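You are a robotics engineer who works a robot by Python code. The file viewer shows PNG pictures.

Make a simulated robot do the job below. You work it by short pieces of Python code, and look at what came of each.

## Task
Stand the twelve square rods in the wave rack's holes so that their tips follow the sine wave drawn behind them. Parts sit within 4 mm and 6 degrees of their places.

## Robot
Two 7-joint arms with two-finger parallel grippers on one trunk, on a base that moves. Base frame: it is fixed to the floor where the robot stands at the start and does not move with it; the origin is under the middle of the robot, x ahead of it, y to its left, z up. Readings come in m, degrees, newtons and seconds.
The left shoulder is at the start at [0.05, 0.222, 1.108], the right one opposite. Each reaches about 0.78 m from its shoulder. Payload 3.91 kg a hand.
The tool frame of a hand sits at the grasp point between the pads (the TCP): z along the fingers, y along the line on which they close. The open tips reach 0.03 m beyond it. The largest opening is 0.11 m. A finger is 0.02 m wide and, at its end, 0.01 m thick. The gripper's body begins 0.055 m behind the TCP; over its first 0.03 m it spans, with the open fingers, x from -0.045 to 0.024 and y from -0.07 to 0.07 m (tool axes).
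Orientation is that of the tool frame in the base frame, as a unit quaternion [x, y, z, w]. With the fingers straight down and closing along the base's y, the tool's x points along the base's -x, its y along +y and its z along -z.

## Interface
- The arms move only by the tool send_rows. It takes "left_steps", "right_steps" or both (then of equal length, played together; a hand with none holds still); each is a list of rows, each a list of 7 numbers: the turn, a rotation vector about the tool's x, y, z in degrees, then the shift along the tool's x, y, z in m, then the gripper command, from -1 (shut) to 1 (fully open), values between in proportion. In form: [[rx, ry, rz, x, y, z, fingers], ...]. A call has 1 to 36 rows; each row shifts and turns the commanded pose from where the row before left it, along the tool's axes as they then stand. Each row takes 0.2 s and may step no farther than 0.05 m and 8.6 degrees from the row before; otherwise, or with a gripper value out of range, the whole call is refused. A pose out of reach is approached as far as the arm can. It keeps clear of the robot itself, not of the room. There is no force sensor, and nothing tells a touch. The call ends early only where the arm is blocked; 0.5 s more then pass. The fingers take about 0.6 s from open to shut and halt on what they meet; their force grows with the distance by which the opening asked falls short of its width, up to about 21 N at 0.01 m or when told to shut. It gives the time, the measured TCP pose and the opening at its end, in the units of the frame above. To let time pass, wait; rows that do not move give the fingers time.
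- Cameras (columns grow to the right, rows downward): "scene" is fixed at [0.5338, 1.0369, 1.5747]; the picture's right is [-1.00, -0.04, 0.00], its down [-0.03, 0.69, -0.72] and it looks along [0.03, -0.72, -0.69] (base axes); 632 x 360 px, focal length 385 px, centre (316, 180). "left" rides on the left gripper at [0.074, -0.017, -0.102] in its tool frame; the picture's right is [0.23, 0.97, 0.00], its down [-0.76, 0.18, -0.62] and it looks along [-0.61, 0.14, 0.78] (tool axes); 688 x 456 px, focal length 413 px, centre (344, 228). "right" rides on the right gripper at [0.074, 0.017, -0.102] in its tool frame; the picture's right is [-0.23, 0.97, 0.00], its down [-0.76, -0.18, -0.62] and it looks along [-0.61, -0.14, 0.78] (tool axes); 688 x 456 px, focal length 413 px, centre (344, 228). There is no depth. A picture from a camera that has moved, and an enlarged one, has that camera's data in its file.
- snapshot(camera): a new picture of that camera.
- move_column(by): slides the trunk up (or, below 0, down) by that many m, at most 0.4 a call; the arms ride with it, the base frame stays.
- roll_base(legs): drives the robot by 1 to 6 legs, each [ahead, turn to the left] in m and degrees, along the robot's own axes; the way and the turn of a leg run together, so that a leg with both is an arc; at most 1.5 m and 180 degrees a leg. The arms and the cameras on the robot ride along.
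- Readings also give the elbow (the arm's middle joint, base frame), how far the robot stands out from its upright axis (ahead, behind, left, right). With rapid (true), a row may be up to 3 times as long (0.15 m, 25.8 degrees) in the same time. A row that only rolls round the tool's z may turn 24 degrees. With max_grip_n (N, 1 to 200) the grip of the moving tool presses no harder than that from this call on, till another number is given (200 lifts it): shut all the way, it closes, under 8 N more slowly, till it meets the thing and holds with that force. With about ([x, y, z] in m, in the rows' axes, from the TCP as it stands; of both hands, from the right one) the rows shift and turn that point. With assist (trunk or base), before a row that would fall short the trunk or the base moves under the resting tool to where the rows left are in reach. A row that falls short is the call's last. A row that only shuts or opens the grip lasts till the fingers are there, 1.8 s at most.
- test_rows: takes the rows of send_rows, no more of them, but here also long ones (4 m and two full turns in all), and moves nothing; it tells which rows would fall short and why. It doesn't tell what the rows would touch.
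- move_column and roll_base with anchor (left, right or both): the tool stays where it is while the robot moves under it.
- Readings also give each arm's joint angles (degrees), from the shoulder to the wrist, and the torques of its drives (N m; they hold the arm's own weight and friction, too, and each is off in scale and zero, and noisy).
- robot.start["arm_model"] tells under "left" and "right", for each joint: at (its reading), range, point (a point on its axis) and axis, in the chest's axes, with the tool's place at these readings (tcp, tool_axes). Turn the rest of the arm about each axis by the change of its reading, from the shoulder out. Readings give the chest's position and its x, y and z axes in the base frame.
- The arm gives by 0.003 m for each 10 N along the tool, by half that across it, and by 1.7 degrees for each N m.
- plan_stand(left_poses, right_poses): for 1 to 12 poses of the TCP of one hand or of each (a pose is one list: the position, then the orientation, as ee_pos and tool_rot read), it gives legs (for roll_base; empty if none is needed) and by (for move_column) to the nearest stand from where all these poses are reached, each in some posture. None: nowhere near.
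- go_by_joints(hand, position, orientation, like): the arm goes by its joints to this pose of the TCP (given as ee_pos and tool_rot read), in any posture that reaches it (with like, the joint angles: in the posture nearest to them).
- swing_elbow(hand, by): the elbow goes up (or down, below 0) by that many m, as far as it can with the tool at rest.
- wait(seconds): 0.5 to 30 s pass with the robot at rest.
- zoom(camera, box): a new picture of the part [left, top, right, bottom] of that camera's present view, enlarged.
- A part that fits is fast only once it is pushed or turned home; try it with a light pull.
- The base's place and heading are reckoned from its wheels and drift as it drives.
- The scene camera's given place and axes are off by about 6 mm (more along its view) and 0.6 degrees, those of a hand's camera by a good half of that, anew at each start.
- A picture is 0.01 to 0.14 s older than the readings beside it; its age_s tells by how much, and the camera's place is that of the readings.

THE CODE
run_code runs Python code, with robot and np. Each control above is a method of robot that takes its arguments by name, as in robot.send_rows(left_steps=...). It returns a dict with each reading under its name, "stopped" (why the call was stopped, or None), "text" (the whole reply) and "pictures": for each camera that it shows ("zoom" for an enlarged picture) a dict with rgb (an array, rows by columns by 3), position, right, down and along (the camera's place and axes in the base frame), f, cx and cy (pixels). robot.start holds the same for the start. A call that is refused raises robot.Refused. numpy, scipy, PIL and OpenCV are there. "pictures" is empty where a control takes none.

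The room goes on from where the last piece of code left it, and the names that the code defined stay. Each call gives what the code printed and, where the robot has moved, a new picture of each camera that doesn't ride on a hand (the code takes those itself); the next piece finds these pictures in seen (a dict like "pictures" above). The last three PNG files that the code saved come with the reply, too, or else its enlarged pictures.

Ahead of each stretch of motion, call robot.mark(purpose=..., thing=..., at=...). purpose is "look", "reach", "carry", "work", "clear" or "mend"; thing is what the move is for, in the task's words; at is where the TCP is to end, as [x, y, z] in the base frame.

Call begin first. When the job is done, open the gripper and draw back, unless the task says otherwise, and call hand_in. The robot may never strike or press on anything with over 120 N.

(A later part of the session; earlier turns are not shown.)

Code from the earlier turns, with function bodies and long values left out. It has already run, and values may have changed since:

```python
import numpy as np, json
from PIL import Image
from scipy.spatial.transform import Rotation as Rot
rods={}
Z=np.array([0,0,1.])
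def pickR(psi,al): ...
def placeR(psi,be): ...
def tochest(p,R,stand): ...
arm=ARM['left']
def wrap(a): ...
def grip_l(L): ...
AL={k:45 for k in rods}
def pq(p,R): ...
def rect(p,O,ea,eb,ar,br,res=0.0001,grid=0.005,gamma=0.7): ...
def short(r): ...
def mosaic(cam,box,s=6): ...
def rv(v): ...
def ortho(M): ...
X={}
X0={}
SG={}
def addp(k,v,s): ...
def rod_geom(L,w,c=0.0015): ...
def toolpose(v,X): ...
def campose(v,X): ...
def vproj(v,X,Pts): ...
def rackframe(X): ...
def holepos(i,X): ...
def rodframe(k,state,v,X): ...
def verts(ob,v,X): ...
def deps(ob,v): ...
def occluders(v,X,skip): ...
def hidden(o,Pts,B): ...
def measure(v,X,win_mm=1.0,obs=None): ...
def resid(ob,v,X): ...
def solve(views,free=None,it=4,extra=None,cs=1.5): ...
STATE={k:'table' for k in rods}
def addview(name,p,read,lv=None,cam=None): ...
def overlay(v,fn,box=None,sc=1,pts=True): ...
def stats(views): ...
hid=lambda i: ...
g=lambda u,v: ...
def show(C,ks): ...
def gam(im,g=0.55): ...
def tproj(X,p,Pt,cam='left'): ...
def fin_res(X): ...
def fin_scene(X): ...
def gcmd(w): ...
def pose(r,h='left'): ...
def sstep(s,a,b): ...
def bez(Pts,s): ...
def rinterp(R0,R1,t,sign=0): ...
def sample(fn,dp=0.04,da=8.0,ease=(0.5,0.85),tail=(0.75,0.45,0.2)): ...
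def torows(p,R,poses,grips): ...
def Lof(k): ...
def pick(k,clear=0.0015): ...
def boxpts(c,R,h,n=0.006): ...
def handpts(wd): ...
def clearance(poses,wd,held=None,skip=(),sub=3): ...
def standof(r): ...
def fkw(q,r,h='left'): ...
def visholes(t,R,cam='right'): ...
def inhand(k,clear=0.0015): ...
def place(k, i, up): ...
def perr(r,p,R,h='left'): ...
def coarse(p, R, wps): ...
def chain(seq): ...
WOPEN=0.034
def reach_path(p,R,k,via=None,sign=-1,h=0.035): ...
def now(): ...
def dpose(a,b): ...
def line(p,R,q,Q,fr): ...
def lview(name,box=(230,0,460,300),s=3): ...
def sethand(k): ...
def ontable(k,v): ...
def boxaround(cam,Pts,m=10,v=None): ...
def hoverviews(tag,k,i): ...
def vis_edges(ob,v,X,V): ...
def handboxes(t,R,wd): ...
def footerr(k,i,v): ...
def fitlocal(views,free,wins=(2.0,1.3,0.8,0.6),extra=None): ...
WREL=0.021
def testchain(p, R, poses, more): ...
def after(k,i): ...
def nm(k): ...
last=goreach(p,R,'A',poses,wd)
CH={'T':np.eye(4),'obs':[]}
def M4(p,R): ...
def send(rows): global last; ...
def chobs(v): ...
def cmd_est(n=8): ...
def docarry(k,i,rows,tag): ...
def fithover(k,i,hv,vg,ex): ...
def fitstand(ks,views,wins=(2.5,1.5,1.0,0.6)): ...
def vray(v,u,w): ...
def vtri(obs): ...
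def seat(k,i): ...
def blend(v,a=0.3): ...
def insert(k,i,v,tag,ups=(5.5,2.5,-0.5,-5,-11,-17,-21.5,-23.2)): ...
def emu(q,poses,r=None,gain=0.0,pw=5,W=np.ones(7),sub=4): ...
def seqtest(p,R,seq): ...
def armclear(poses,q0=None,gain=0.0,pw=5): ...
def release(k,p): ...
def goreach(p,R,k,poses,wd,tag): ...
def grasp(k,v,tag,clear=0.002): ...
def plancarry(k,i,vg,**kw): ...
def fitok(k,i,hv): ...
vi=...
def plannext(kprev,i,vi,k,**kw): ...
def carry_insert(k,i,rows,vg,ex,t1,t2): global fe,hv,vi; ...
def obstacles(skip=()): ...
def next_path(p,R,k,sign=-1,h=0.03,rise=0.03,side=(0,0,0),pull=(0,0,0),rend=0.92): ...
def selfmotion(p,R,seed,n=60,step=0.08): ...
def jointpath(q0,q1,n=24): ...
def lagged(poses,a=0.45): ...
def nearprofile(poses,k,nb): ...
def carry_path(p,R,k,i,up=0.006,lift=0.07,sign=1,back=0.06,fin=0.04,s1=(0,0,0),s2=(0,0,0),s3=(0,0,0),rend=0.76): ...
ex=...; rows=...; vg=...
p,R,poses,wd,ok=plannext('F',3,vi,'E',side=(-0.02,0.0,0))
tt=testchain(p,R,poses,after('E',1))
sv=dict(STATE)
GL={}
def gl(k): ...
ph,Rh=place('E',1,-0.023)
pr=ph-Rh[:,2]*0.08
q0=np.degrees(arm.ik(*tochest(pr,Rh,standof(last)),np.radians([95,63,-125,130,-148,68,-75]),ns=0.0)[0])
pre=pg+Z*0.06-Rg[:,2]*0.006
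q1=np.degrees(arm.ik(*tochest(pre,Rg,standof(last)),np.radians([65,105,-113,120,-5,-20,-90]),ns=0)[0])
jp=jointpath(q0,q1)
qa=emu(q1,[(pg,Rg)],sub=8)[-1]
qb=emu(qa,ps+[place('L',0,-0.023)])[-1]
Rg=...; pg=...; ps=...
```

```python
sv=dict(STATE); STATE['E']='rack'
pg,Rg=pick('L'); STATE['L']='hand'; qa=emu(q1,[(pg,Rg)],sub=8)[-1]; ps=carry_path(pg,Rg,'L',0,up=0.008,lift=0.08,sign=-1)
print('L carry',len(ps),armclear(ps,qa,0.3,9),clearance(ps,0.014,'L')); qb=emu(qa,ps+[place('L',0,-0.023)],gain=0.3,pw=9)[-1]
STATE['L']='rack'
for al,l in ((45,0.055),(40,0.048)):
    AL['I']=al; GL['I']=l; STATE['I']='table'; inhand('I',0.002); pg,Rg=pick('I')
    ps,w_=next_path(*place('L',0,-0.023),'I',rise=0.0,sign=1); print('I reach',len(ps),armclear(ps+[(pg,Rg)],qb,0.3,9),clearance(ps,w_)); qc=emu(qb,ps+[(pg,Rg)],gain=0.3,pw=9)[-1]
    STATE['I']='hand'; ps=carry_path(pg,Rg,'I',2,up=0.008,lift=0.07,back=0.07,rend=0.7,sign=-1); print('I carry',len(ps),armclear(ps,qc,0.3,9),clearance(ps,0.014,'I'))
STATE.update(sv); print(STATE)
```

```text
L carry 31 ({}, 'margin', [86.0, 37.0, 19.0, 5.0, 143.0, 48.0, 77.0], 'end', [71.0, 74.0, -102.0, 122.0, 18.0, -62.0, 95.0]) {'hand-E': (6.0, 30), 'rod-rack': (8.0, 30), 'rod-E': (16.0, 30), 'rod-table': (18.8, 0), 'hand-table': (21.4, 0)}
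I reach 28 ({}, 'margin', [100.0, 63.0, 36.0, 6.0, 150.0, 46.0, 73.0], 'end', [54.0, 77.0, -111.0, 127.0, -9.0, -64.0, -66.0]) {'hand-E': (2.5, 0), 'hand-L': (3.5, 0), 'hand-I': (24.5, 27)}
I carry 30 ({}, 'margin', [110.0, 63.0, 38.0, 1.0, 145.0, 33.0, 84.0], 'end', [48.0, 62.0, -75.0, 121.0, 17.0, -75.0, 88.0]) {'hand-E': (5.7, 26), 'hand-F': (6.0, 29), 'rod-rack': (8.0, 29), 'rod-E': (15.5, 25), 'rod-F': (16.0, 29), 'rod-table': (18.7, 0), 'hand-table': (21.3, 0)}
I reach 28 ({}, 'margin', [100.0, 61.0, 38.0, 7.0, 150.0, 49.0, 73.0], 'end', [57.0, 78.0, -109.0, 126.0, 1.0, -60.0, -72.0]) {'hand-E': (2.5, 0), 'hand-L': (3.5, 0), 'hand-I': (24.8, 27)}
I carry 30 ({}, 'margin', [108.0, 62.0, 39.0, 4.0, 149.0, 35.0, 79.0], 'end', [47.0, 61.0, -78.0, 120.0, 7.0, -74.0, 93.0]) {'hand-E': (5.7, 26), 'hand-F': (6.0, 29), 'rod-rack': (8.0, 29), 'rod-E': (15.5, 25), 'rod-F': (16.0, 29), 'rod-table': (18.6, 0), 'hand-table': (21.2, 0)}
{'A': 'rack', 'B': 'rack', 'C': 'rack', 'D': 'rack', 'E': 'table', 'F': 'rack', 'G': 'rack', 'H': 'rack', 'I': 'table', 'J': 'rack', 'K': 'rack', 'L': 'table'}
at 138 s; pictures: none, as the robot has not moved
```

```python
for k in 'EL':
    for D in (X,X0,SG): D.pop('p'+k,None)
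p,R,poses,wd,ok=plannext('F',3,vi,'E',side=(-0.02,0.0,0))
if ok:
    release('F',p); vp=goreach(p,R,'E',poses,wd,'38'); vg,ex=grasp('E',vp,'39'); poses,rows=plancarry('E',1,vg,lift=0.08,back=0.065,s2=(0.03,0,0),rend=0.72)
    print(clearance(lagged(poses),0.014,'E'))
```

```text
20
  every row is in reach
  {'hand-B': (2.7, 1), 'hand-F': (3.2, 0), 'hand-E': (23.9, 19)}
  ({}, 'margin', [74.0, 73.0, 21.0, 12.0, 13.0, 45.0, 103.0], 'end', [63.0, 64.0, -112.0, 125.0, -112.0, 11.0, -20.0])
  at grasp
  {'hand-table': (2.4, 1)}
  ({}, 'margin', [74.0, 73.0, 21.0, 12.0, 13.0, 45.0, 103.0], 'end', [58.0, 60.0, -111.0, 119.0, -115.0, 8.0, -20.0])
ok True
pre [62.7, 63.6, -111.2, 125.4, -113.4, 11.7, -18.9] [0.5283, 0.7263, 1.1227] (array([-0.57, -1.52,  0.05]), array([0.22, 0.11, 0.14]))
L38 15 med|r| mm 0.043 p90 0.07
nL38 [ 0.32  0.85 -0.43  0.06 -0.   -0.06] +- [0.11 0.3  0.39 0.1  0.1  0.06]
down None (array([-0.41,  1.5 ,  0.53]), array([-0.17, -0.02,  0.06])) [-0.0008  0.0009  0.    ] elbow [0.5337, 0.7177, 1.1019]
shut 0.013 [58.6, 59.8, -111.9, 119.6, -114.6, 7.4, -20.5]
L39 8 med|r| mm 0.072 p90 0.09
hE [ 1.08  0.    0.13  0.22 -0.12 -0.02] +- [0.42 0.16 0.45 0.26 0.17 0.16]
nL39 [-0.    0.   -0.15  0.01 -0.   -0.  ] +- [0.5  0.5  0.43 0.1  0.1  0.1 ]
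23
  every row is in reach
  {'rod-rack': (9.1, 21), 'rod-table': (19.1, 0), 'hand-table': (21.7, 0)}
  ({}, 'margin', [72.0, 75.0, 25.0, 12.0, 16.0, 47.0, 87.0], 'end', [93.0, 65.0, -122.0, 120.0, -148.0, 62.0, -83.0])
  in hole
  {'hand-rack': (21.2, 1)}
{'rod-rack': (9.4, 24), 'rod-table': (19.1, 0), 'hand-table': (21.7, 0)}
at 145 s; pictures: scene, o1.png, o2.png
```

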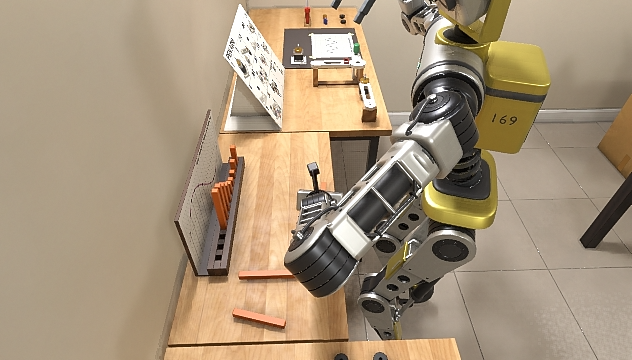

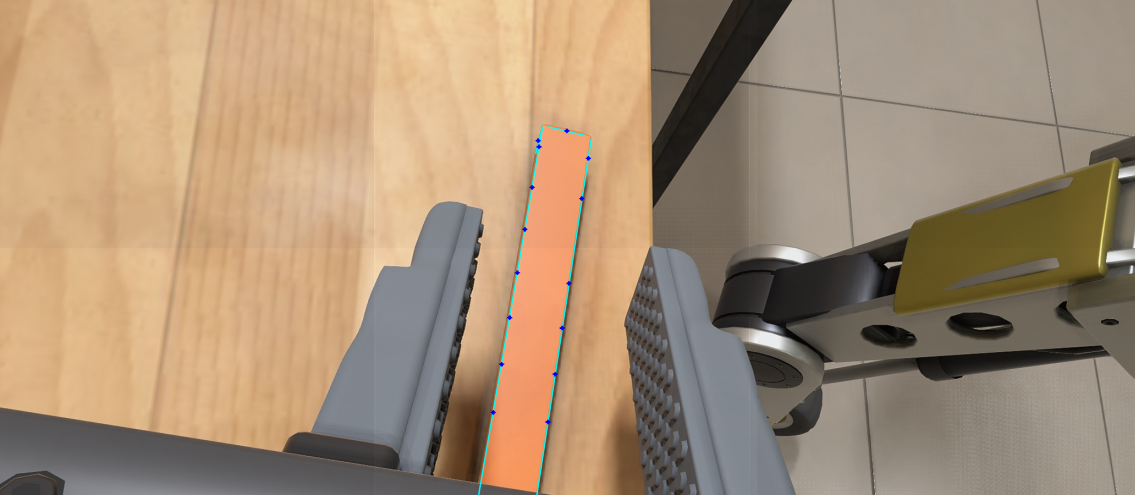

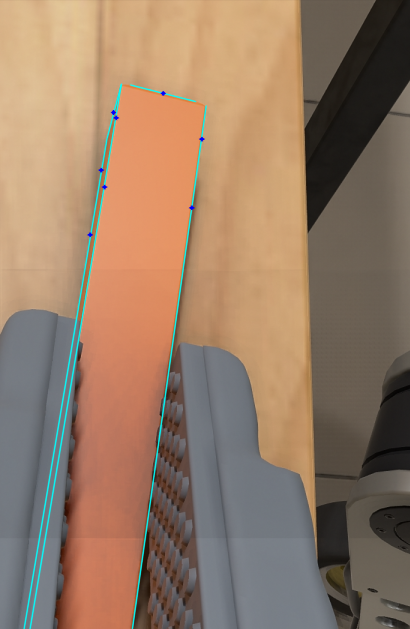

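```python
carry_insert('E',1,rows,vg,ex,'40','41')
```

```text
{'stopped': None, 'time': 150.0, 'left_ee_pos': [0.7489, 0.4975, 0.9118], 'left_tool_rot': [-0.03, 0.946, 0.009, 0.323], 'left_width': 0.013, 'left_joint angles': [93.4, 65.4, -122.4, 120.3, -146.9, 62.0, -83.2], 'left_joint torques': [12.75, -0.91, 7.95, 0.85, -0.45, 0.08, 0.0], 'left_elbow': [0.5409, 0.7283, 1.1906], 'chest position': [0.2297, 0.3131, 1.1951], 'robot x, y, heading': [0.2291, 0.3121, -15.4]}
L40 23 med|r| mm 0.056 p90 0.26
S40 43 med|r| mm 0.063 p90 0.29
R2 25 med|r| mm 0.102 p90 0.22
hE [ 1.   -0.09 -0.12  0.19 -0.24  0.03] +- [0.19 0.09 0.22 0.19 0.09 0.09]
nL40 [ 0.06 -0.23 -0.32  0.06 -0.01 -0.07] +- [0.22 0.11 0.19 0.06 0.08 0.08]
foot (fwd,left,up) mm; tilt (array([-0.78,  0.04,  8.78]), array([ 0.  ,  0.07, -0.17]))
fit ok True 41 13 0.07 0.06
None 0.013 [90.9, 62.4, -125.6, 116.9, -151.4, 59.1, -78.2] dtorque [-0.61  0.48 -0.53  0.21 -0.06  0.07  0.09]
L41 15 med|r| mm 0.119 p90 0.38
nL41 [ 0.18 -0.47  0.63  0.03  0.03 -0.03] +- [0.25 0.13 0.16 0.07 0.09 0.09]
foot (array([  0.52,  -0.13, -23.79]), array([ 0.03,  0.07, -0.07]))
at 152 s; pictures: scene, o1.png, o2.png, o3.png
```

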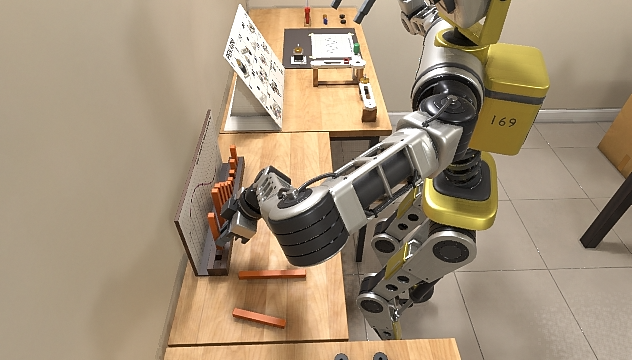

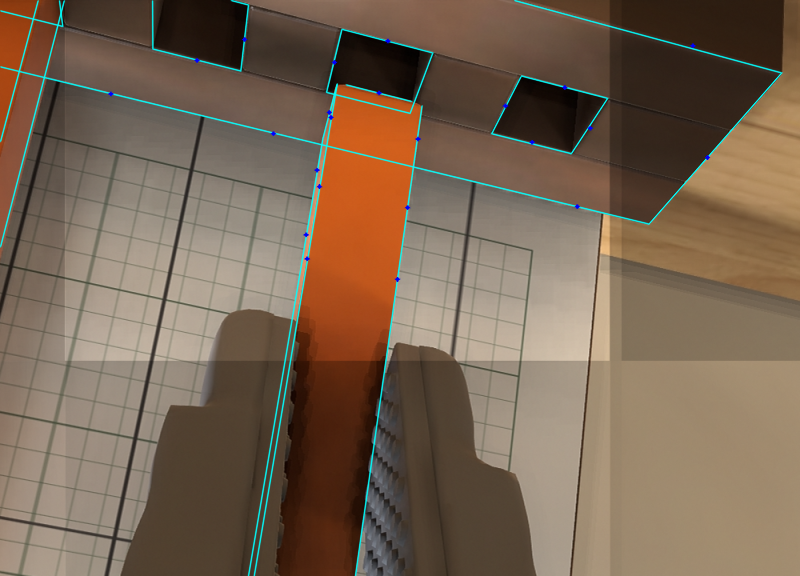

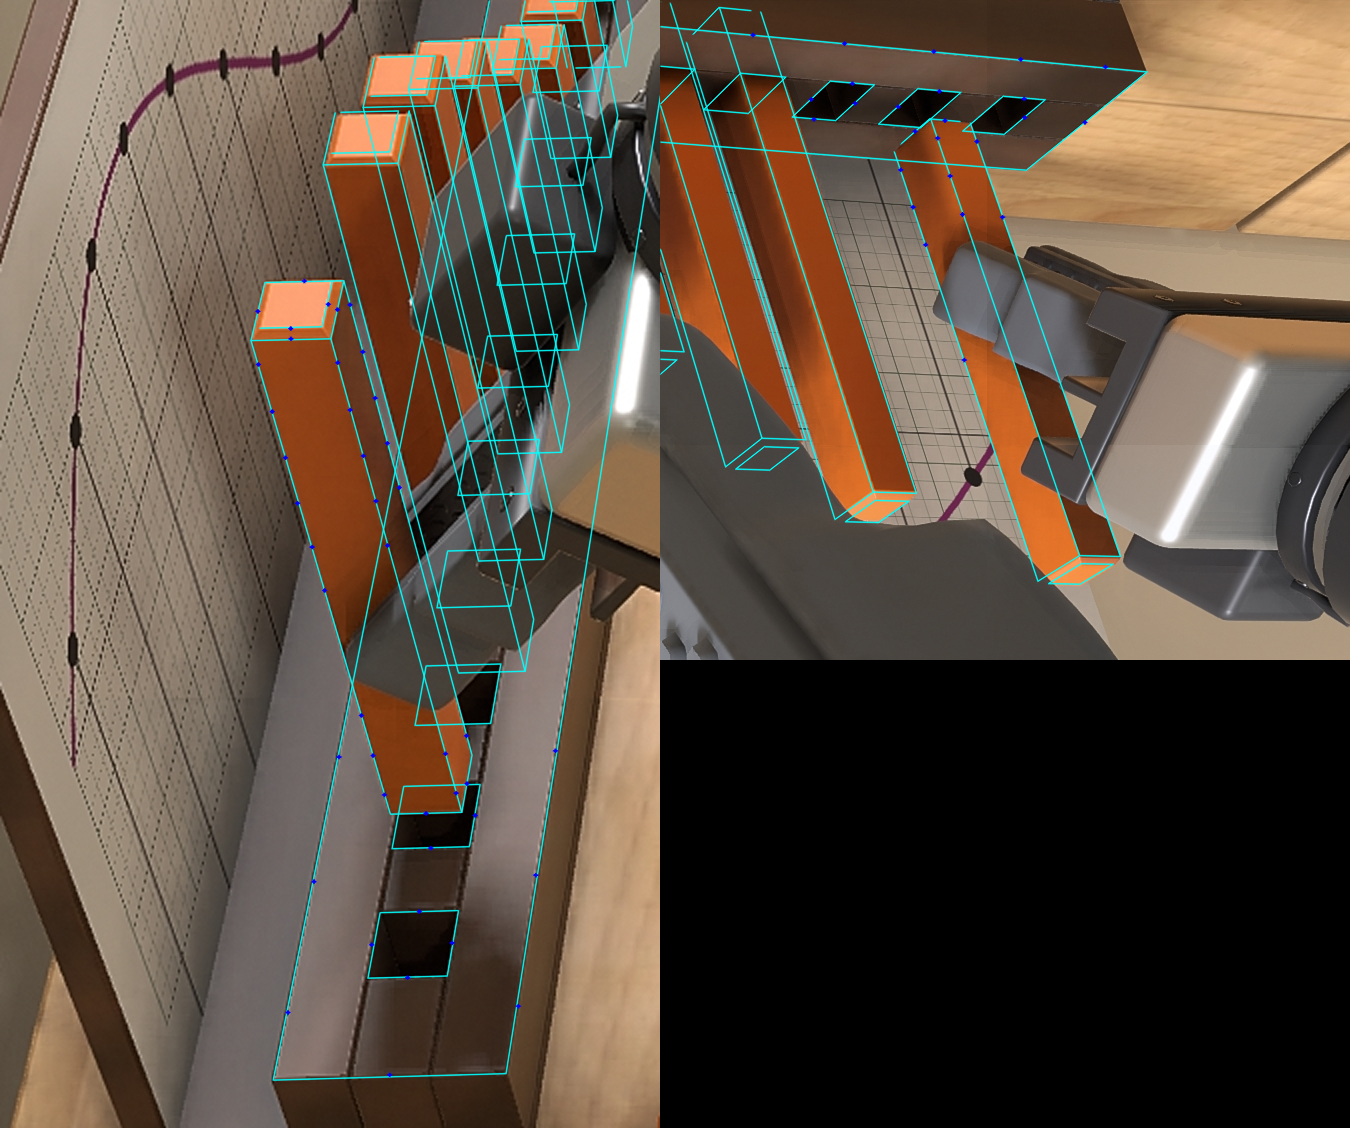

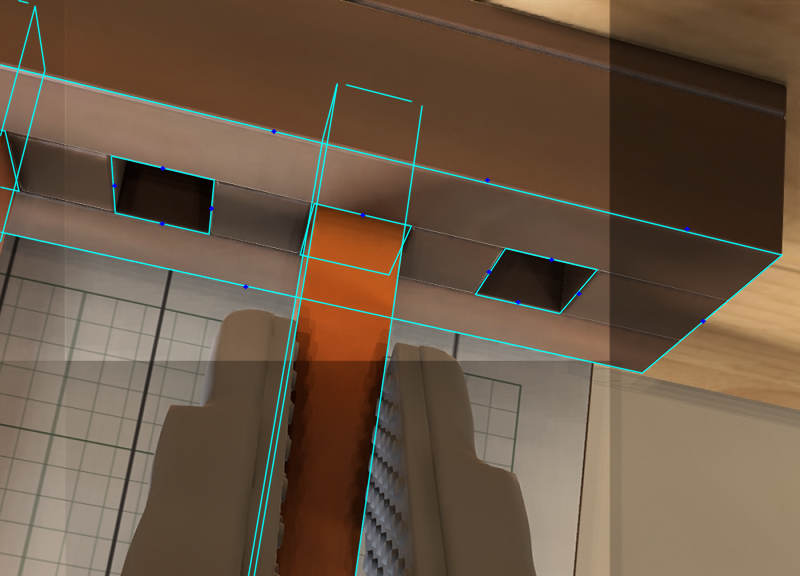

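```python
seat('E',1); p,R=blend(vi,0.7); pr=p-R[:,2]*0.08
robot.mark(purpose='clear',thing=nm('E'),at=pr.tolist())
poses=line(p,R,pr,R,[.15,.45,.8,1.0]); rows=[[0]*6+[gcmd(WREL)]]+torows(p,R,poses,[gcmd(WREL)]*2+[gcmd(WOPEN)]*2)
t=robot.test_rows(left_steps=rows)['text']; print(t,clearance(poses,[WREL,WREL,WOPEN,WOPEN])); assert t.startswith('every')
send(rows); print(short(last))
pg,Rg=pick('L'); pre=pg+Z*0.06-Rg[:,2]*0.006; q0=np.array(last['left_joint angles'])
q1=np.degrees(arm.ik(*tochest(pre,Rg,standof(last)),np.radians([68,105,-116,122,-5,-20,-88]),ns=0)[0]); jp=jointpath(q0,q1)
print('switch',q1.round(),clearance(jp,0.034,sub=1)); print(np.array([a for a,_ in jp])[[0,3,6,9,12,15,18,21,23]].round(3).T)
```

```text
every row is in reach {'hand-E': (3.2, 0)}
{'stopped': None, 'time': 153.6, 'left_ee_pos': [0.7003, 0.4942, 0.9433], 'left_tool_rot': [-0.031, 0.946, 0.01, 0.324], 'left_width': 0.034, 'left_joint angles': [98.1, 70.6, -123.1, 133.3, -146.3, 70.4, -82.0], 'left_joint torques': [10.81, -1.75, 7.53, 1.23, -0.46, 0.13, 0.01], 'left_elbow': [0.5215, 0.7481, 1.1941], 'chest position': [0.229, 0.3144, 1.1918], 'robot x, y, heading': [0.2291, 0.3121, -15.4]}
switch [  64.  110. -111.  127.   -1.  -20.  -93.] {}
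[[0.701 0.644 0.598 0.578 0.587 0.616 0.645 0.656 0.645]
 [0.496 0.489 0.471 0.454 0.451 0.475 0.528 0.606 0.665]
 [0.942 0.899 0.888 0.898 0.915 0.926 0.923 0.908 0.894]]
at 154 s; pictures: scene
```

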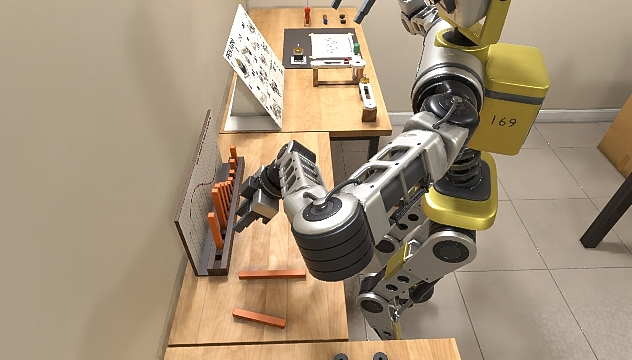

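```python
robot.mark(purpose='reach',thing=nm('L'),at=pg.tolist())
last=robot.go_by_joints(hand='left',position=pre.tolist(),orientation=Rot.from_matrix(Rg).as_quat().tolist(),like=q1.tolist()); print(last['text']); print(dpose(now(),(pre,Rg)))
CH['T']=np.eye(4); CH['obs']=[]
vp=lview('L42',(0,0,688,300),3); vp['skip']=[j for j in rods if STATE[j]!='table']+['rack']
C=fitlocal([vp],['nL42']); stats([vp]); show(C,['nL42']); chobs(vp); overlay(vp,'o1.png',sc=0.55); print(dpose(toolpose(vp,X),(pre,Rg)))
addp('ncmd',np.zeros(6),[1]*6); vc=dict(name='cmd',t=pre,R=Rg); chobs(vc); chobs(vc)
inhand('L',0.002); inhand('I',0.002)
def chainrest(p,R):
    pL,RL=pick('L'); pI,RI=pick('I'); a=carry_path(pL,RL,'L',0,up=0.008,lift=0.08,sign=-1); hL=place('L',0,-0.023)
    b,_=next_path(*hL,'I',rise=0.0,sign=1); c=carry_path(pI,RI,'I',2,up=0.008,lift=0.07,back=0.07,rend=0.7,sign=-1)
    ps=[(pL,RL)]+a[2:-3:3]+[a[-1],hL]+b[2:-3:3]+[(pI,RI)]+c[2:-3:3]+[c[-1],place('I',2,-0.023)]
    print(len(ps)); return robot.test_rows(left_steps=torows(p,R,ps,0))['text']
print(chainrest(pre,Rg))
```

```text
time: 157.2
left_ee_pos: [0.645, 0.6665, 0.8954]
left_tool_rot: [0.919, -0.096, 0.38, 0.038]
left_width: 0.034
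left_joint angles: [57.5, 109.9, -105.0, 126.8, -4.9, -20.0, -88.1]
left_joint torques: [1.36, 6.04, 6.62, 1.49, -0.16, -0.16, -0.03]
left_elbow: [0.3432, 0.8097, 1.2278]
right_ee_pos: [0.4692, -0.0484, 1.1914]
right_tool_rot: [-0.247, 0.921, 0.075, 0.293]
right_width: 0.11
right_joint angles: [43.0, 62.9, 10.3, 128.2, -75.5, 111.1, -171.8]
right_joint torques: [6.29, 5.0, 3.91, -0.45, -0.23, -0.6, 0.0]
right_elbow: [0.2472, -0.2001, 1.1044]
trunk travel left (down, up): [-0.434, 0.049]
robot x, y, heading: [0.2291, 0.3121, -15.4]
stands out: [0.391, 0.293, 0.567, 0.562]
chest position: [0.2295, 0.3121, 1.1884]
chest axes: [[0.9642, -0.2653, 0.0], [0.2653, 0.9642, 0.0], [0.0, 0.0, 1.0]]
(array([1.28, 1.46, 0.23]), array([0.21, 0.09, 0.08]))
L42 33 med|r| mm 0.089 p90 0.13
nL42 [-0.63 -0.95 -0.08 -0.07  0.07  0.03] +- [0.2  0.11 0.23 0.08 0.08 0.05]
(array([0.65, 0.51, 0.15]), array([0.13, 0.17, 0.12]))
32
every row is in reach
at 157 s; pictures: scene, o1.png
```

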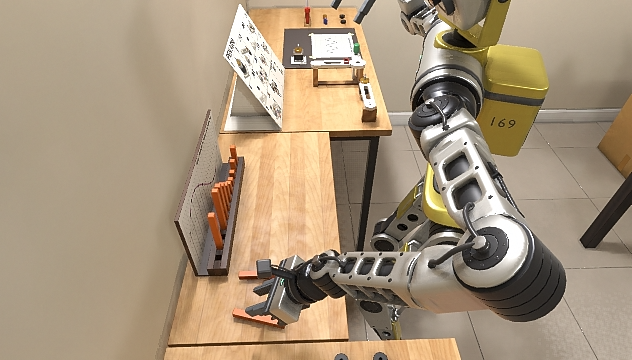

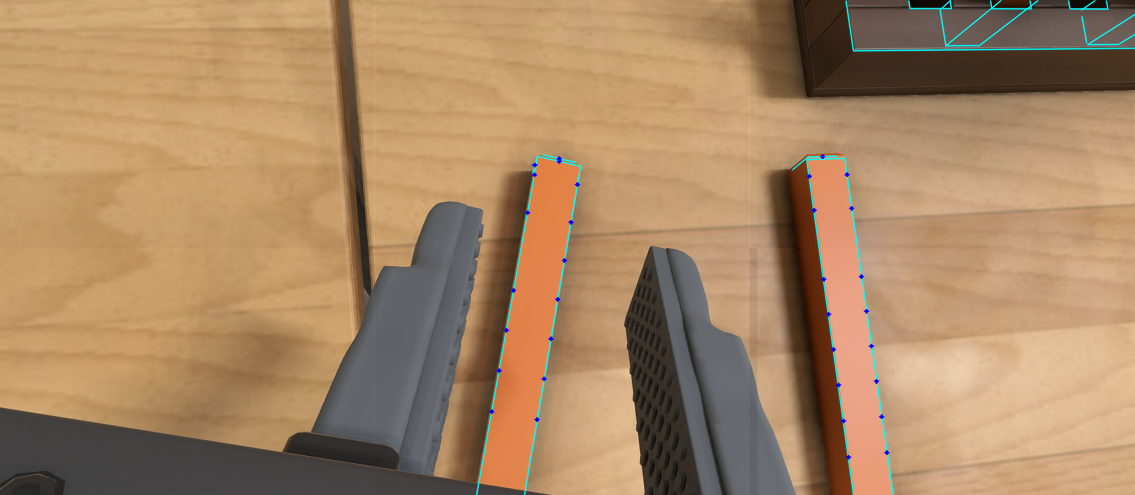

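```python
_line=line
def line(p,R,q,Q,fr):
    if np.linalg.norm(q-p)>0.045 and len(fr)==5: fr=[.2,.48,.72,.87,.95,.985,1.0]
    return _line(p,R,q,Q,fr)
vg,ex=grasp('L',vp,'43'); poses,rows=plancarry('L',0,vg,lift=0.08,sign=-1,s2=(0.02,0.0,0),back=0.065,rend=0.72)
print(nearprofile(lagged(poses),'L','E'),clearance(lagged(poses),0.014,'L'))
```

```text
down None (array([1.18, 1.93, 1.09]), array([0.16, 0.1 , 0.  ])) [0.0007 0.0004 0.0006] elbow [0.3877, 0.8087, 1.1956]
shut 0.0129 [68.0, 99.0, -124.6, 116.8, -29.9, -23.3, -64.4]
L43 9 med|r| mm 0.066 p90 0.18
hL [-0.28 -0.04 -0.34  0.1   0.01 -0.03] +- [0.33 0.14 0.46 0.26 0.17 0.18]
nL43 [ 0.  0.  0. -0. -0.  0.] +- [0.5  0.5  0.44 0.1  0.1  0.1 ]
32
  every row is in reach
  {'hand-E': (5.8, 30), 'rod-rack': (7.7, 30), 'rod-E': (16.0, 30), 'rod-table': (19.2, 0), 'hand-table': (21.8, 0)}
  ({}, 'margin', [80.0, 38.0, 23.0, 5.0, 141.0, 49.0, 73.0], 'end', [85.0, 72.0, -118.0, 123.0, 19.0, -61.0, 99.0])
  in hole
  {'hand-E': (2.5, 0), 'hand-rack': (18.0, 1)}
[23.8, 14.0, 7.3, 6.6, 6.3, 6.1, 6.1, 6.0, 5.9] {'hand-E': (5.9, 33), 'rod-rack': (8.0, 33), 'rod-E': (16.0, 33), 'rod-table': (19.2, 0), 'hand-table': (21.8, 0)}
at 160 s; pictures: scene, o2.png
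```

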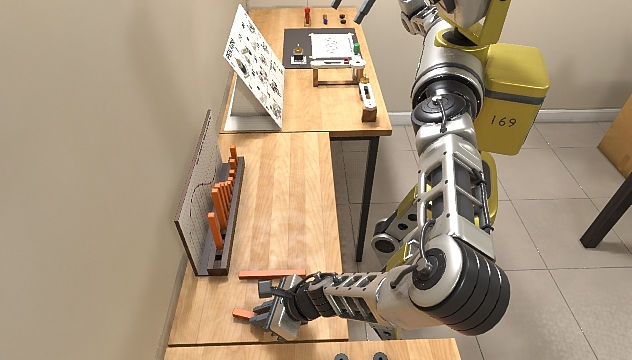

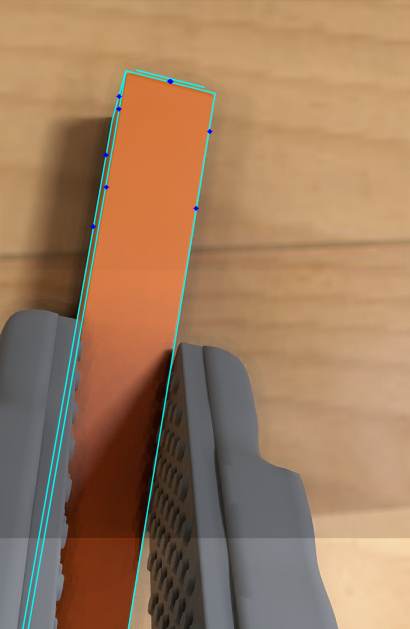

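```python
carry_insert('L',0,rows,vg,ex,'44','45')
```

```text
{'stopped': None, 'time': 166.1, 'left_ee_pos': [0.7468, 0.5266, 0.907], 'left_tool_rot': [-0.027, 0.923, 0.015, 0.384], 'left_width': 0.0129, 'left_joint angles': [84.4, 72.3, -117.2, 123.0, 18.3, -61.9, 98.9], 'left_joint torques': [10.61, 0.43, 7.85, 1.52, -0.54, -0.1, -0.03], 'left_elbow': [0.5111, 0.7543, 1.1696], 'chest position': [0.2291, 0.3134, 1.1931], 'robot x, y, heading': [0.2291, 0.3121, -15.4]}
L44 17 med|r| mm 0.062 p90 0.32
S44 28 med|r| mm 0.064 p90 0.24
R2 21 med|r| mm 0.088 p90 0.24
hL [-0.33 -0.06 -0.08  0.16  0.04 -0.03] +- [0.2  0.07 0.28 0.2  0.09 0.08]
nL44 [ 0.31 -0.05 -0.5  -0.03  0.04 -0.01] +- [0.28 0.11 0.21 0.07 0.08 0.1 ]
foot (fwd,left,up) mm; tilt (array([ 0.94, -0.26,  8.69]), array([ 0.39, -0.21, -0.19]))
fit ok True 32 5 0.07 0.06
None 0.0129 [79.4, 69.8, -117.6, 119.2, 13.7, -59.6, 103.5] dtorque [ 0.1   1.24 -0.53  0.27 -0.01  0.13  0.08]
L45 10 med|r| mm 0.089 p90 0.17
nL45 [ 0.26  0.37  0.49  0.12  0.03 -0.04] +- [0.27 0.15 0.14 0.07 0.09 0.09]
foot (array([ -0.21,  -0.73, -23.8 ]), array([ 0.05,  0.37, -0.22]))
at 168 s; pictures: scene, o1.png, o2.png, o3.png
```

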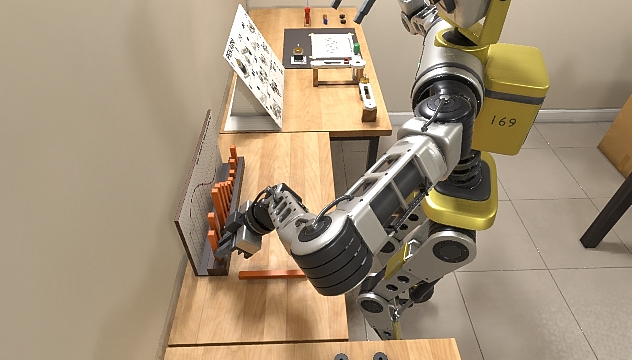

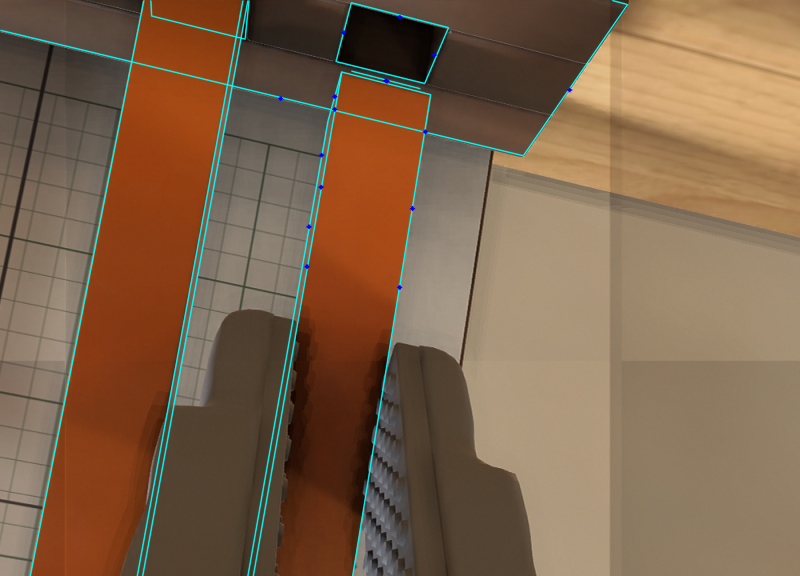

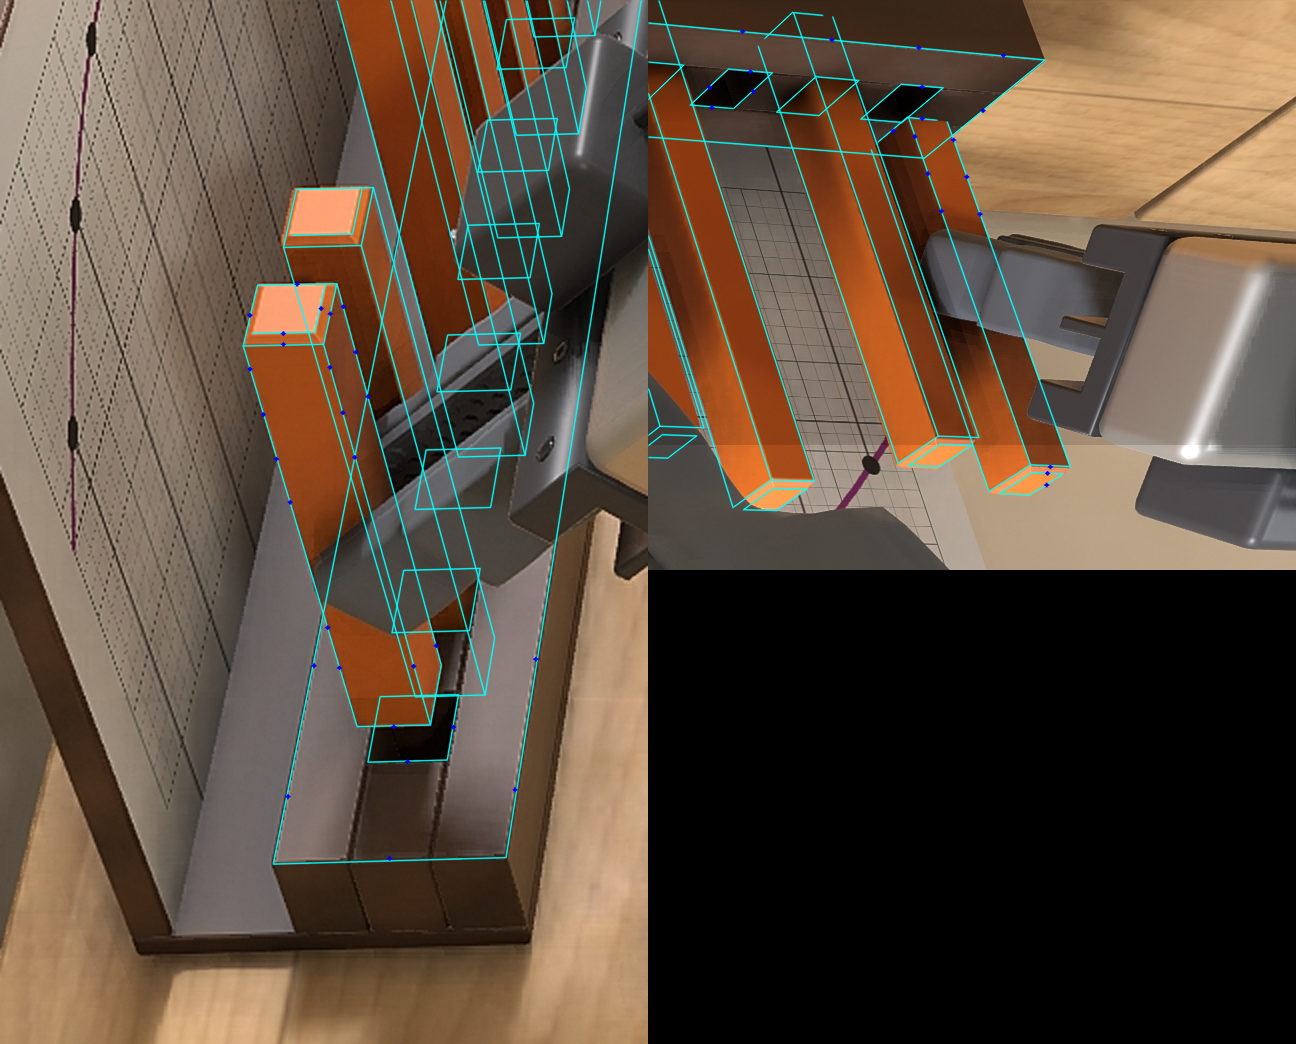

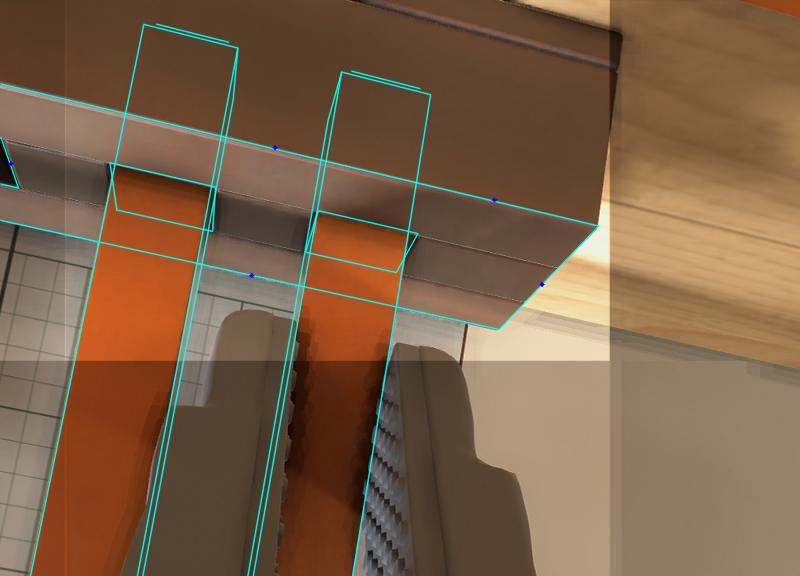

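```python
print(AL['I'],GL)
p,R,poses,wd,ok=plannext('L',0,vi,'I',rise=0.0,sign=1,side=(-0.01,0,0))
if ok:
    release('L',p); vp=goreach(p,R,'I',poses,wd,'46'); vg,ex=grasp('I',vp,'47')
    poses,rows=plancarry('I',2,vg,lift=0.07,sign=-1,back=0.07,s3=(0,-0.014,0),s2=(0.01,-0.015,0),rend=0.68)
    lg=lagged(poses); print(nearprofile(lg,'I','E'),nearprofile(lg,'I','F'),clearance(lg,0.014,'I')); print(np.array([q for q,_ in poses])[-10:].round(3).T)
```

```text
40 {'I': 0.048}
28
  every row is in reach
  {'hand-E': (2.2, 0), 'hand-L': (3.2, 0), 'hand-I': (24.8, 27)}
  ({}, 'margin', [76.0, 62.0, 8.0, 6.0, 149.0, 49.0, 69.0], 'end', [91.0, 80.0, -139.0, 133.0, 6.0, -61.0, -71.0])
  at grasp
  {'hand-table': (2.5, 1)}
  ({}, 'margin', [76.0, 62.0, 7.0, 6.0, 149.0, 49.0, 69.0], 'end', [85.0, 74.0, -140.0, 127.0, 1.0, -60.0, -63.0])
ok True
pre [80.1, 81.8, -126.5, 133.5, 7.1, -62.0, -75.1] [0.4669, 0.7809, 1.1688] (array([-0.8 , -0.37,  0.23]), array([ 0.13, -0.14, -0.03]))
L46 16 med|r| mm 0.072 p90 0.19
nL46 [-0.44  0.18 -0.3   0.    0.02  0.03] +- [0.23 0.11 0.42 0.1  0.1  0.07]
down None (array([-0.1 , -0.28,  1.83]), array([ 0.08, -0.06,  0.06])) [-0.0001 -0.0008  0.0011] elbow [0.4878, 0.769, 1.1555]
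shut 0.0129 [75.3, 76.6, -127.3, 127.7, 2.3, -60.4, -68.7]
L47 8 med|r| mm 0.059 p90 0.14
hI [1.42 0.04 1.26 0.01 0.02 0.09] +- [0.26 0.17 0.47 0.27 0.17 0.15]
nL47 [ 0.    0.   -0.29 -0.    0.01  0.  ] +- [0.5  0.5  0.44 0.1  0.1  0.1 ]
31
  every row is in reach
  {'hand-F': (4.1, 26), 'hand-E': (6.1, 29), 'rod-rack': (9.4, 29), 'rod-F': (13.5, 25), 'rod-E': (16.0, 29), 'rod-table': (19.6, 0), 'hand-table': (22.2, 0)}
  ({}, 'margin', [86.0, 63.0, 21.0, 3.0, 146.0, 34.0, 72.0], 'end', [64.0, 62.0, -96.0, 122.0, 10.0, -74.0, 100.0])
  in hole
  {'hand-F': (2.4, 0), 'hand-E': (2.6, 0), 'hand-rack': (11.4, 1)}
[25, 17.1, 8.6, 6.9, 6.5, 6.2, 6.1, 6.1, 6.1] [25, 15.8, 5.5, 5.0, 5.5, 5.7, 5.8, 5.9, 5.9] {'hand-F': (4.6, 27), 'hand-E': (6.1, 32), 'rod-rack': (9.7, 32), 'rod-F': (13.5, 26), 'rod-E': (16.0, 32), 'rod-table': (19.6, 0), 'hand-table': (22.2, 0)}
[[0.694 0.698 0.703 0.708 0.715 0.734 0.744 0.747 0.748 0.748]
 [0.466 0.464 0.463 0.462 0.462 0.464 0.466 0.467 0.467 0.467]
 [0.934 0.934 0.933 0.932 0.93  0.924 0.916 0.907 0.902 0.899]]
at 177 s; pictures: scene, o1.png, o2.png
```

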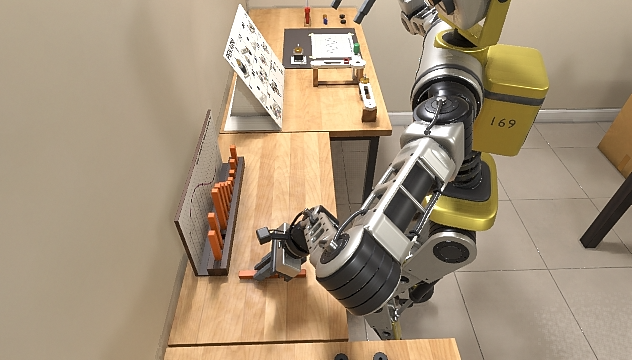

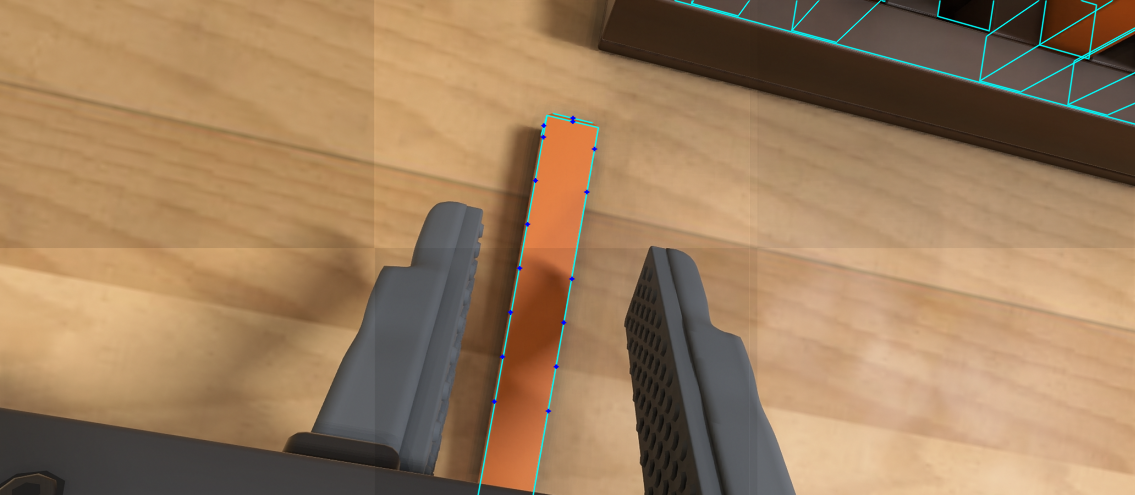

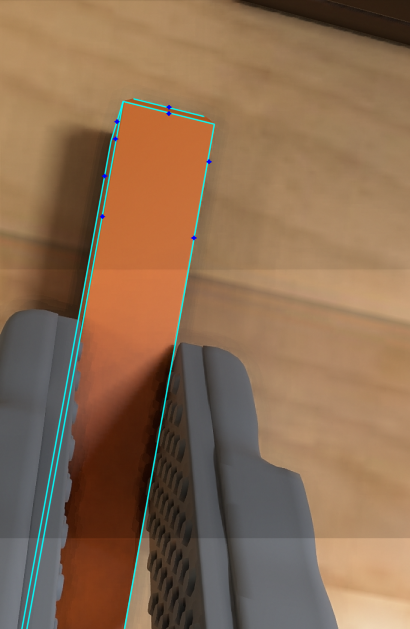

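```python
poses,rows=plancarry('I',2,vg,lift=0.07,sign=-1,back=0.07,s3=(0,-0.007,0),s2=(0.01,-0.02,0),rend=0.68)
cl=clearance(poses,0.014,'I'); c2=clearance(lagged(poses),0.014,'I'); print(c2)
if min(d for d,_ in list(cl.values())+list(c2.values()))>4.8 and robot.test_rows(left_steps=rows)['text'].startswith('every'): carry_insert('I',2,rows,vg,ex,'48','49')
```

```text
31
  every row is in reach
  {'hand-F': (5.1, 26), 'hand-E': (6.1, 29), 'rod-rack': (9.4, 29), 'rod-F': (14.8, 25), 'rod-E': (16.0, 29), 'rod-table': (19.6, 0), 'hand-table': (22.2, 0)}
  ({}, 'margin', [86.0, 63.0, 21.0, 3.0, 146.0, 34.0, 72.0], 'end', [64.0, 62.0, -97.0, 122.0, 11.0, -74.0, 100.0])
  in hole
  {'hand-F': (2.4, 0), 'hand-E': (2.6, 0), 'hand-rack': (11.4, 1)}
{'hand-F': (5.4, 27), 'hand-E': (6.1, 32), 'rod-rack': (9.7, 32), 'rod-F': (14.6, 26), 'rod-E': (16.0, 32), 'rod-table': (19.6, 0), 'hand-table': (22.2, 0)}
{'stopped': None, 'time': 183.0, 'left_ee_pos': [0.747, 0.4682, 0.8989], 'left_tool_rot': [-0.025, 0.906, 0.013, 0.422], 'left_width': 0.0129, 'left_joint angles': [61.3, 62.4, -94.0, 121.8, 9.9, -73.7, 98.7], 'left_joint torques': [12.99, 2.57, 8.27, 2.23, -0.61, -0.27, -0.08], 'left_elbow': [0.5348, 0.7256, 1.1134], 'chest position': [0.2284, 0.3139, 1.1906], 'robot x, y, heading': [0.2291, 0.3121, -15.4]}
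L48 18 med|r| mm 0.093 p90 0.57
S48 35 med|r| mm 0.086 p90 0.29
R2 17 med|r| mm 0.108 p90 0.29
hI [ 1.31  0.08  0.83 -0.29  0.02  0.01] +- [0.14 0.09 0.26 0.21 0.09 0.08]
nL48 [-0.07 -0.04 -0.92 -0.05  0.02 -0.02] +- [0.26 0.11 0.16 0.07 0.08 0.09]
foot (fwd,left,up) mm; tilt (array([-1.34,  0.66,  8.3 ]), array([ 0.22,  0.04, -0.04]))
fit ok True 37 8 0.09 0.08
None 0.0129 [57.5, 60.3, -94.7, 117.3, 5.6, -70.9, 101.7] dtorque [-1.18  0.5  -0.66  0.32 -0.11  0.1   0.08]
L49 9 med|r| mm 0.127 p90 0.25
nL49 [ 0.48 -0.51 -0.44  0.1   0.06 -0.08] +- [0.39 0.39 0.16 0.06 0.09 0.09]
foot (array([  1.64,  -0.08, -22.95]), array([-0.2 ,  0.05,  0.01]))
at 185 s; pictures: scene, o1.png, o2.png, o3.png
```

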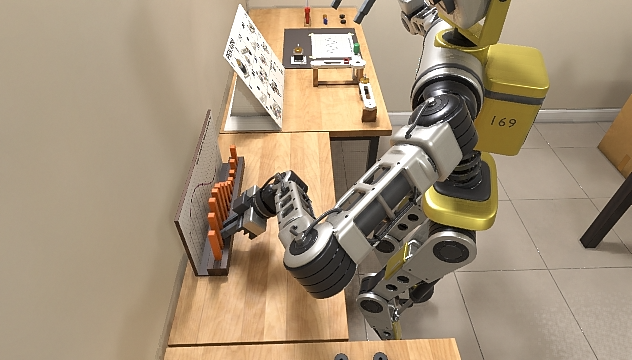

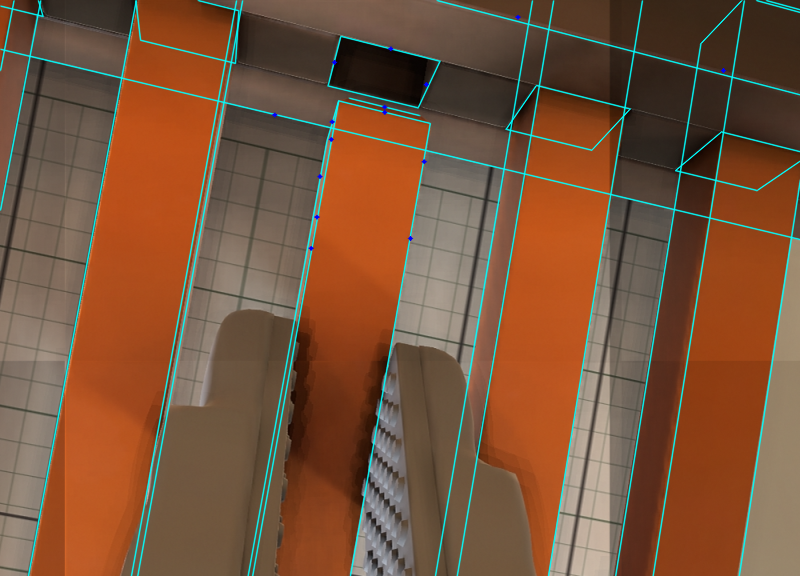

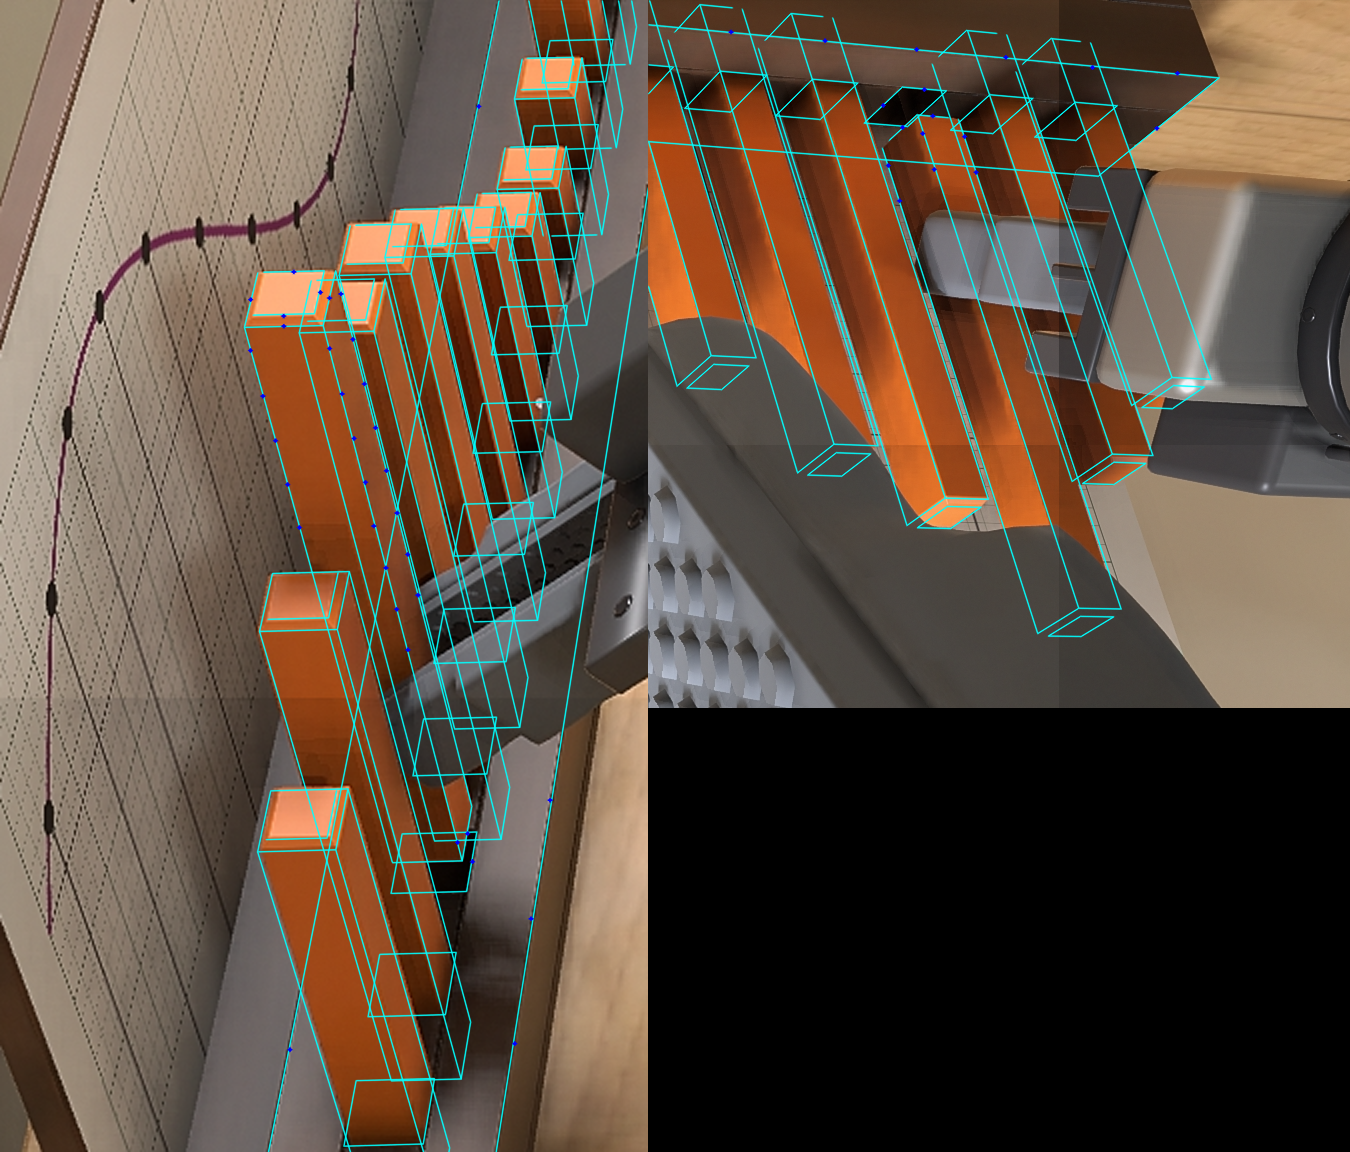

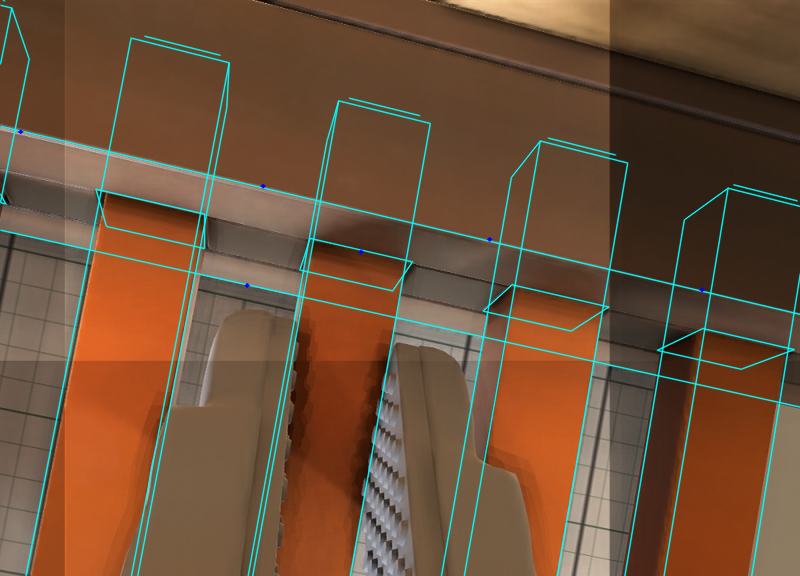

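```python
seat('I',2); p,R=blend(vi,0.7); d=-R[:,2]; p1=p+d*0.03; pe=np.array([0.64,0.36,0.97]); Re=placeR(3.4,36)[0]
def fn(s):
    if s<0.15: return p+(p1-p)*s/0.15,R
    s=(s-.15)/.85; return bez([p1,p1+d*0.05,pe+[0.01,0.04,0],pe],s),rinterp(R,Re,sstep(s,0.1,1))
poses=sample(fn,ease=(0.25,0.5,0.8)); wd=[WREL if np.linalg.norm(q-p)<0.06 else 0.11 for q,_ in poses]
rows=[[0]*6+[gcmd(WREL)]]+torows(p,R,poses,[gcmd(w) for w in wd]); t=robot.test_rows(left_steps=rows)['text']; print(t,clearance(poses,wd),armclear(poses))
assert t.startswith('every')
robot.mark(purpose='clear',thing=nm('I'),at=pe.tolist()); send(rows); print(short(last))
vf=lview('L50',(0,0,688,300),3)
Pts=[holepos(j,X)+[x,0,z] for j in (0,11) for x in (-.04,.06) for z in (-.03,.17)]
sf=addview('S50',mosaic('scene',boxaround('scene',Pts,6),6),last,lv='L50')
Image.fromarray(vf['rgb'][::-1,::-1]).resize((1376,600),Image.LANCZOS).save('o1.png'); Image.fromarray(sf['rgb']).save('o2.png')
```

```text
every row is in reach {'hand-F': (2.2, 0), 'hand-E': (2.7, 0), 'hand-I': (3.2, 0), 'hand-rack': (16.9, 0)} ({}, 'margin', [103.0, 65.0, 52.0, 6.0, 127.0, 9.0, 68.0], 'end', [67.0, 42.0, -84.0, 135.0, 37.0, -106.0, 104.0])
{'stopped': None, 'time': 187.6, 'left_ee_pos': [0.641, 0.3598, 0.9691], 'left_tool_rot': [-0.029, 0.95, 0.01, 0.31], 'left_width': 0.1097, 'left_joint angles': [67.3, 41.6, -84.2, 135.1, 36.3, -106.4, 103.8], 'left_joint torques': [12.55, 1.15, 6.95, 2.02, -0.56, -0.13, 0.02], 'left_elbow': [0.5925, 0.6316, 1.1002], 'chest position': [0.2291, 0.3142, 1.1915], 'robot x, y, heading': [0.2291, 0.3121, -15.4]}
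at 188 s; pictures: scene, o1.png, o2.png
```

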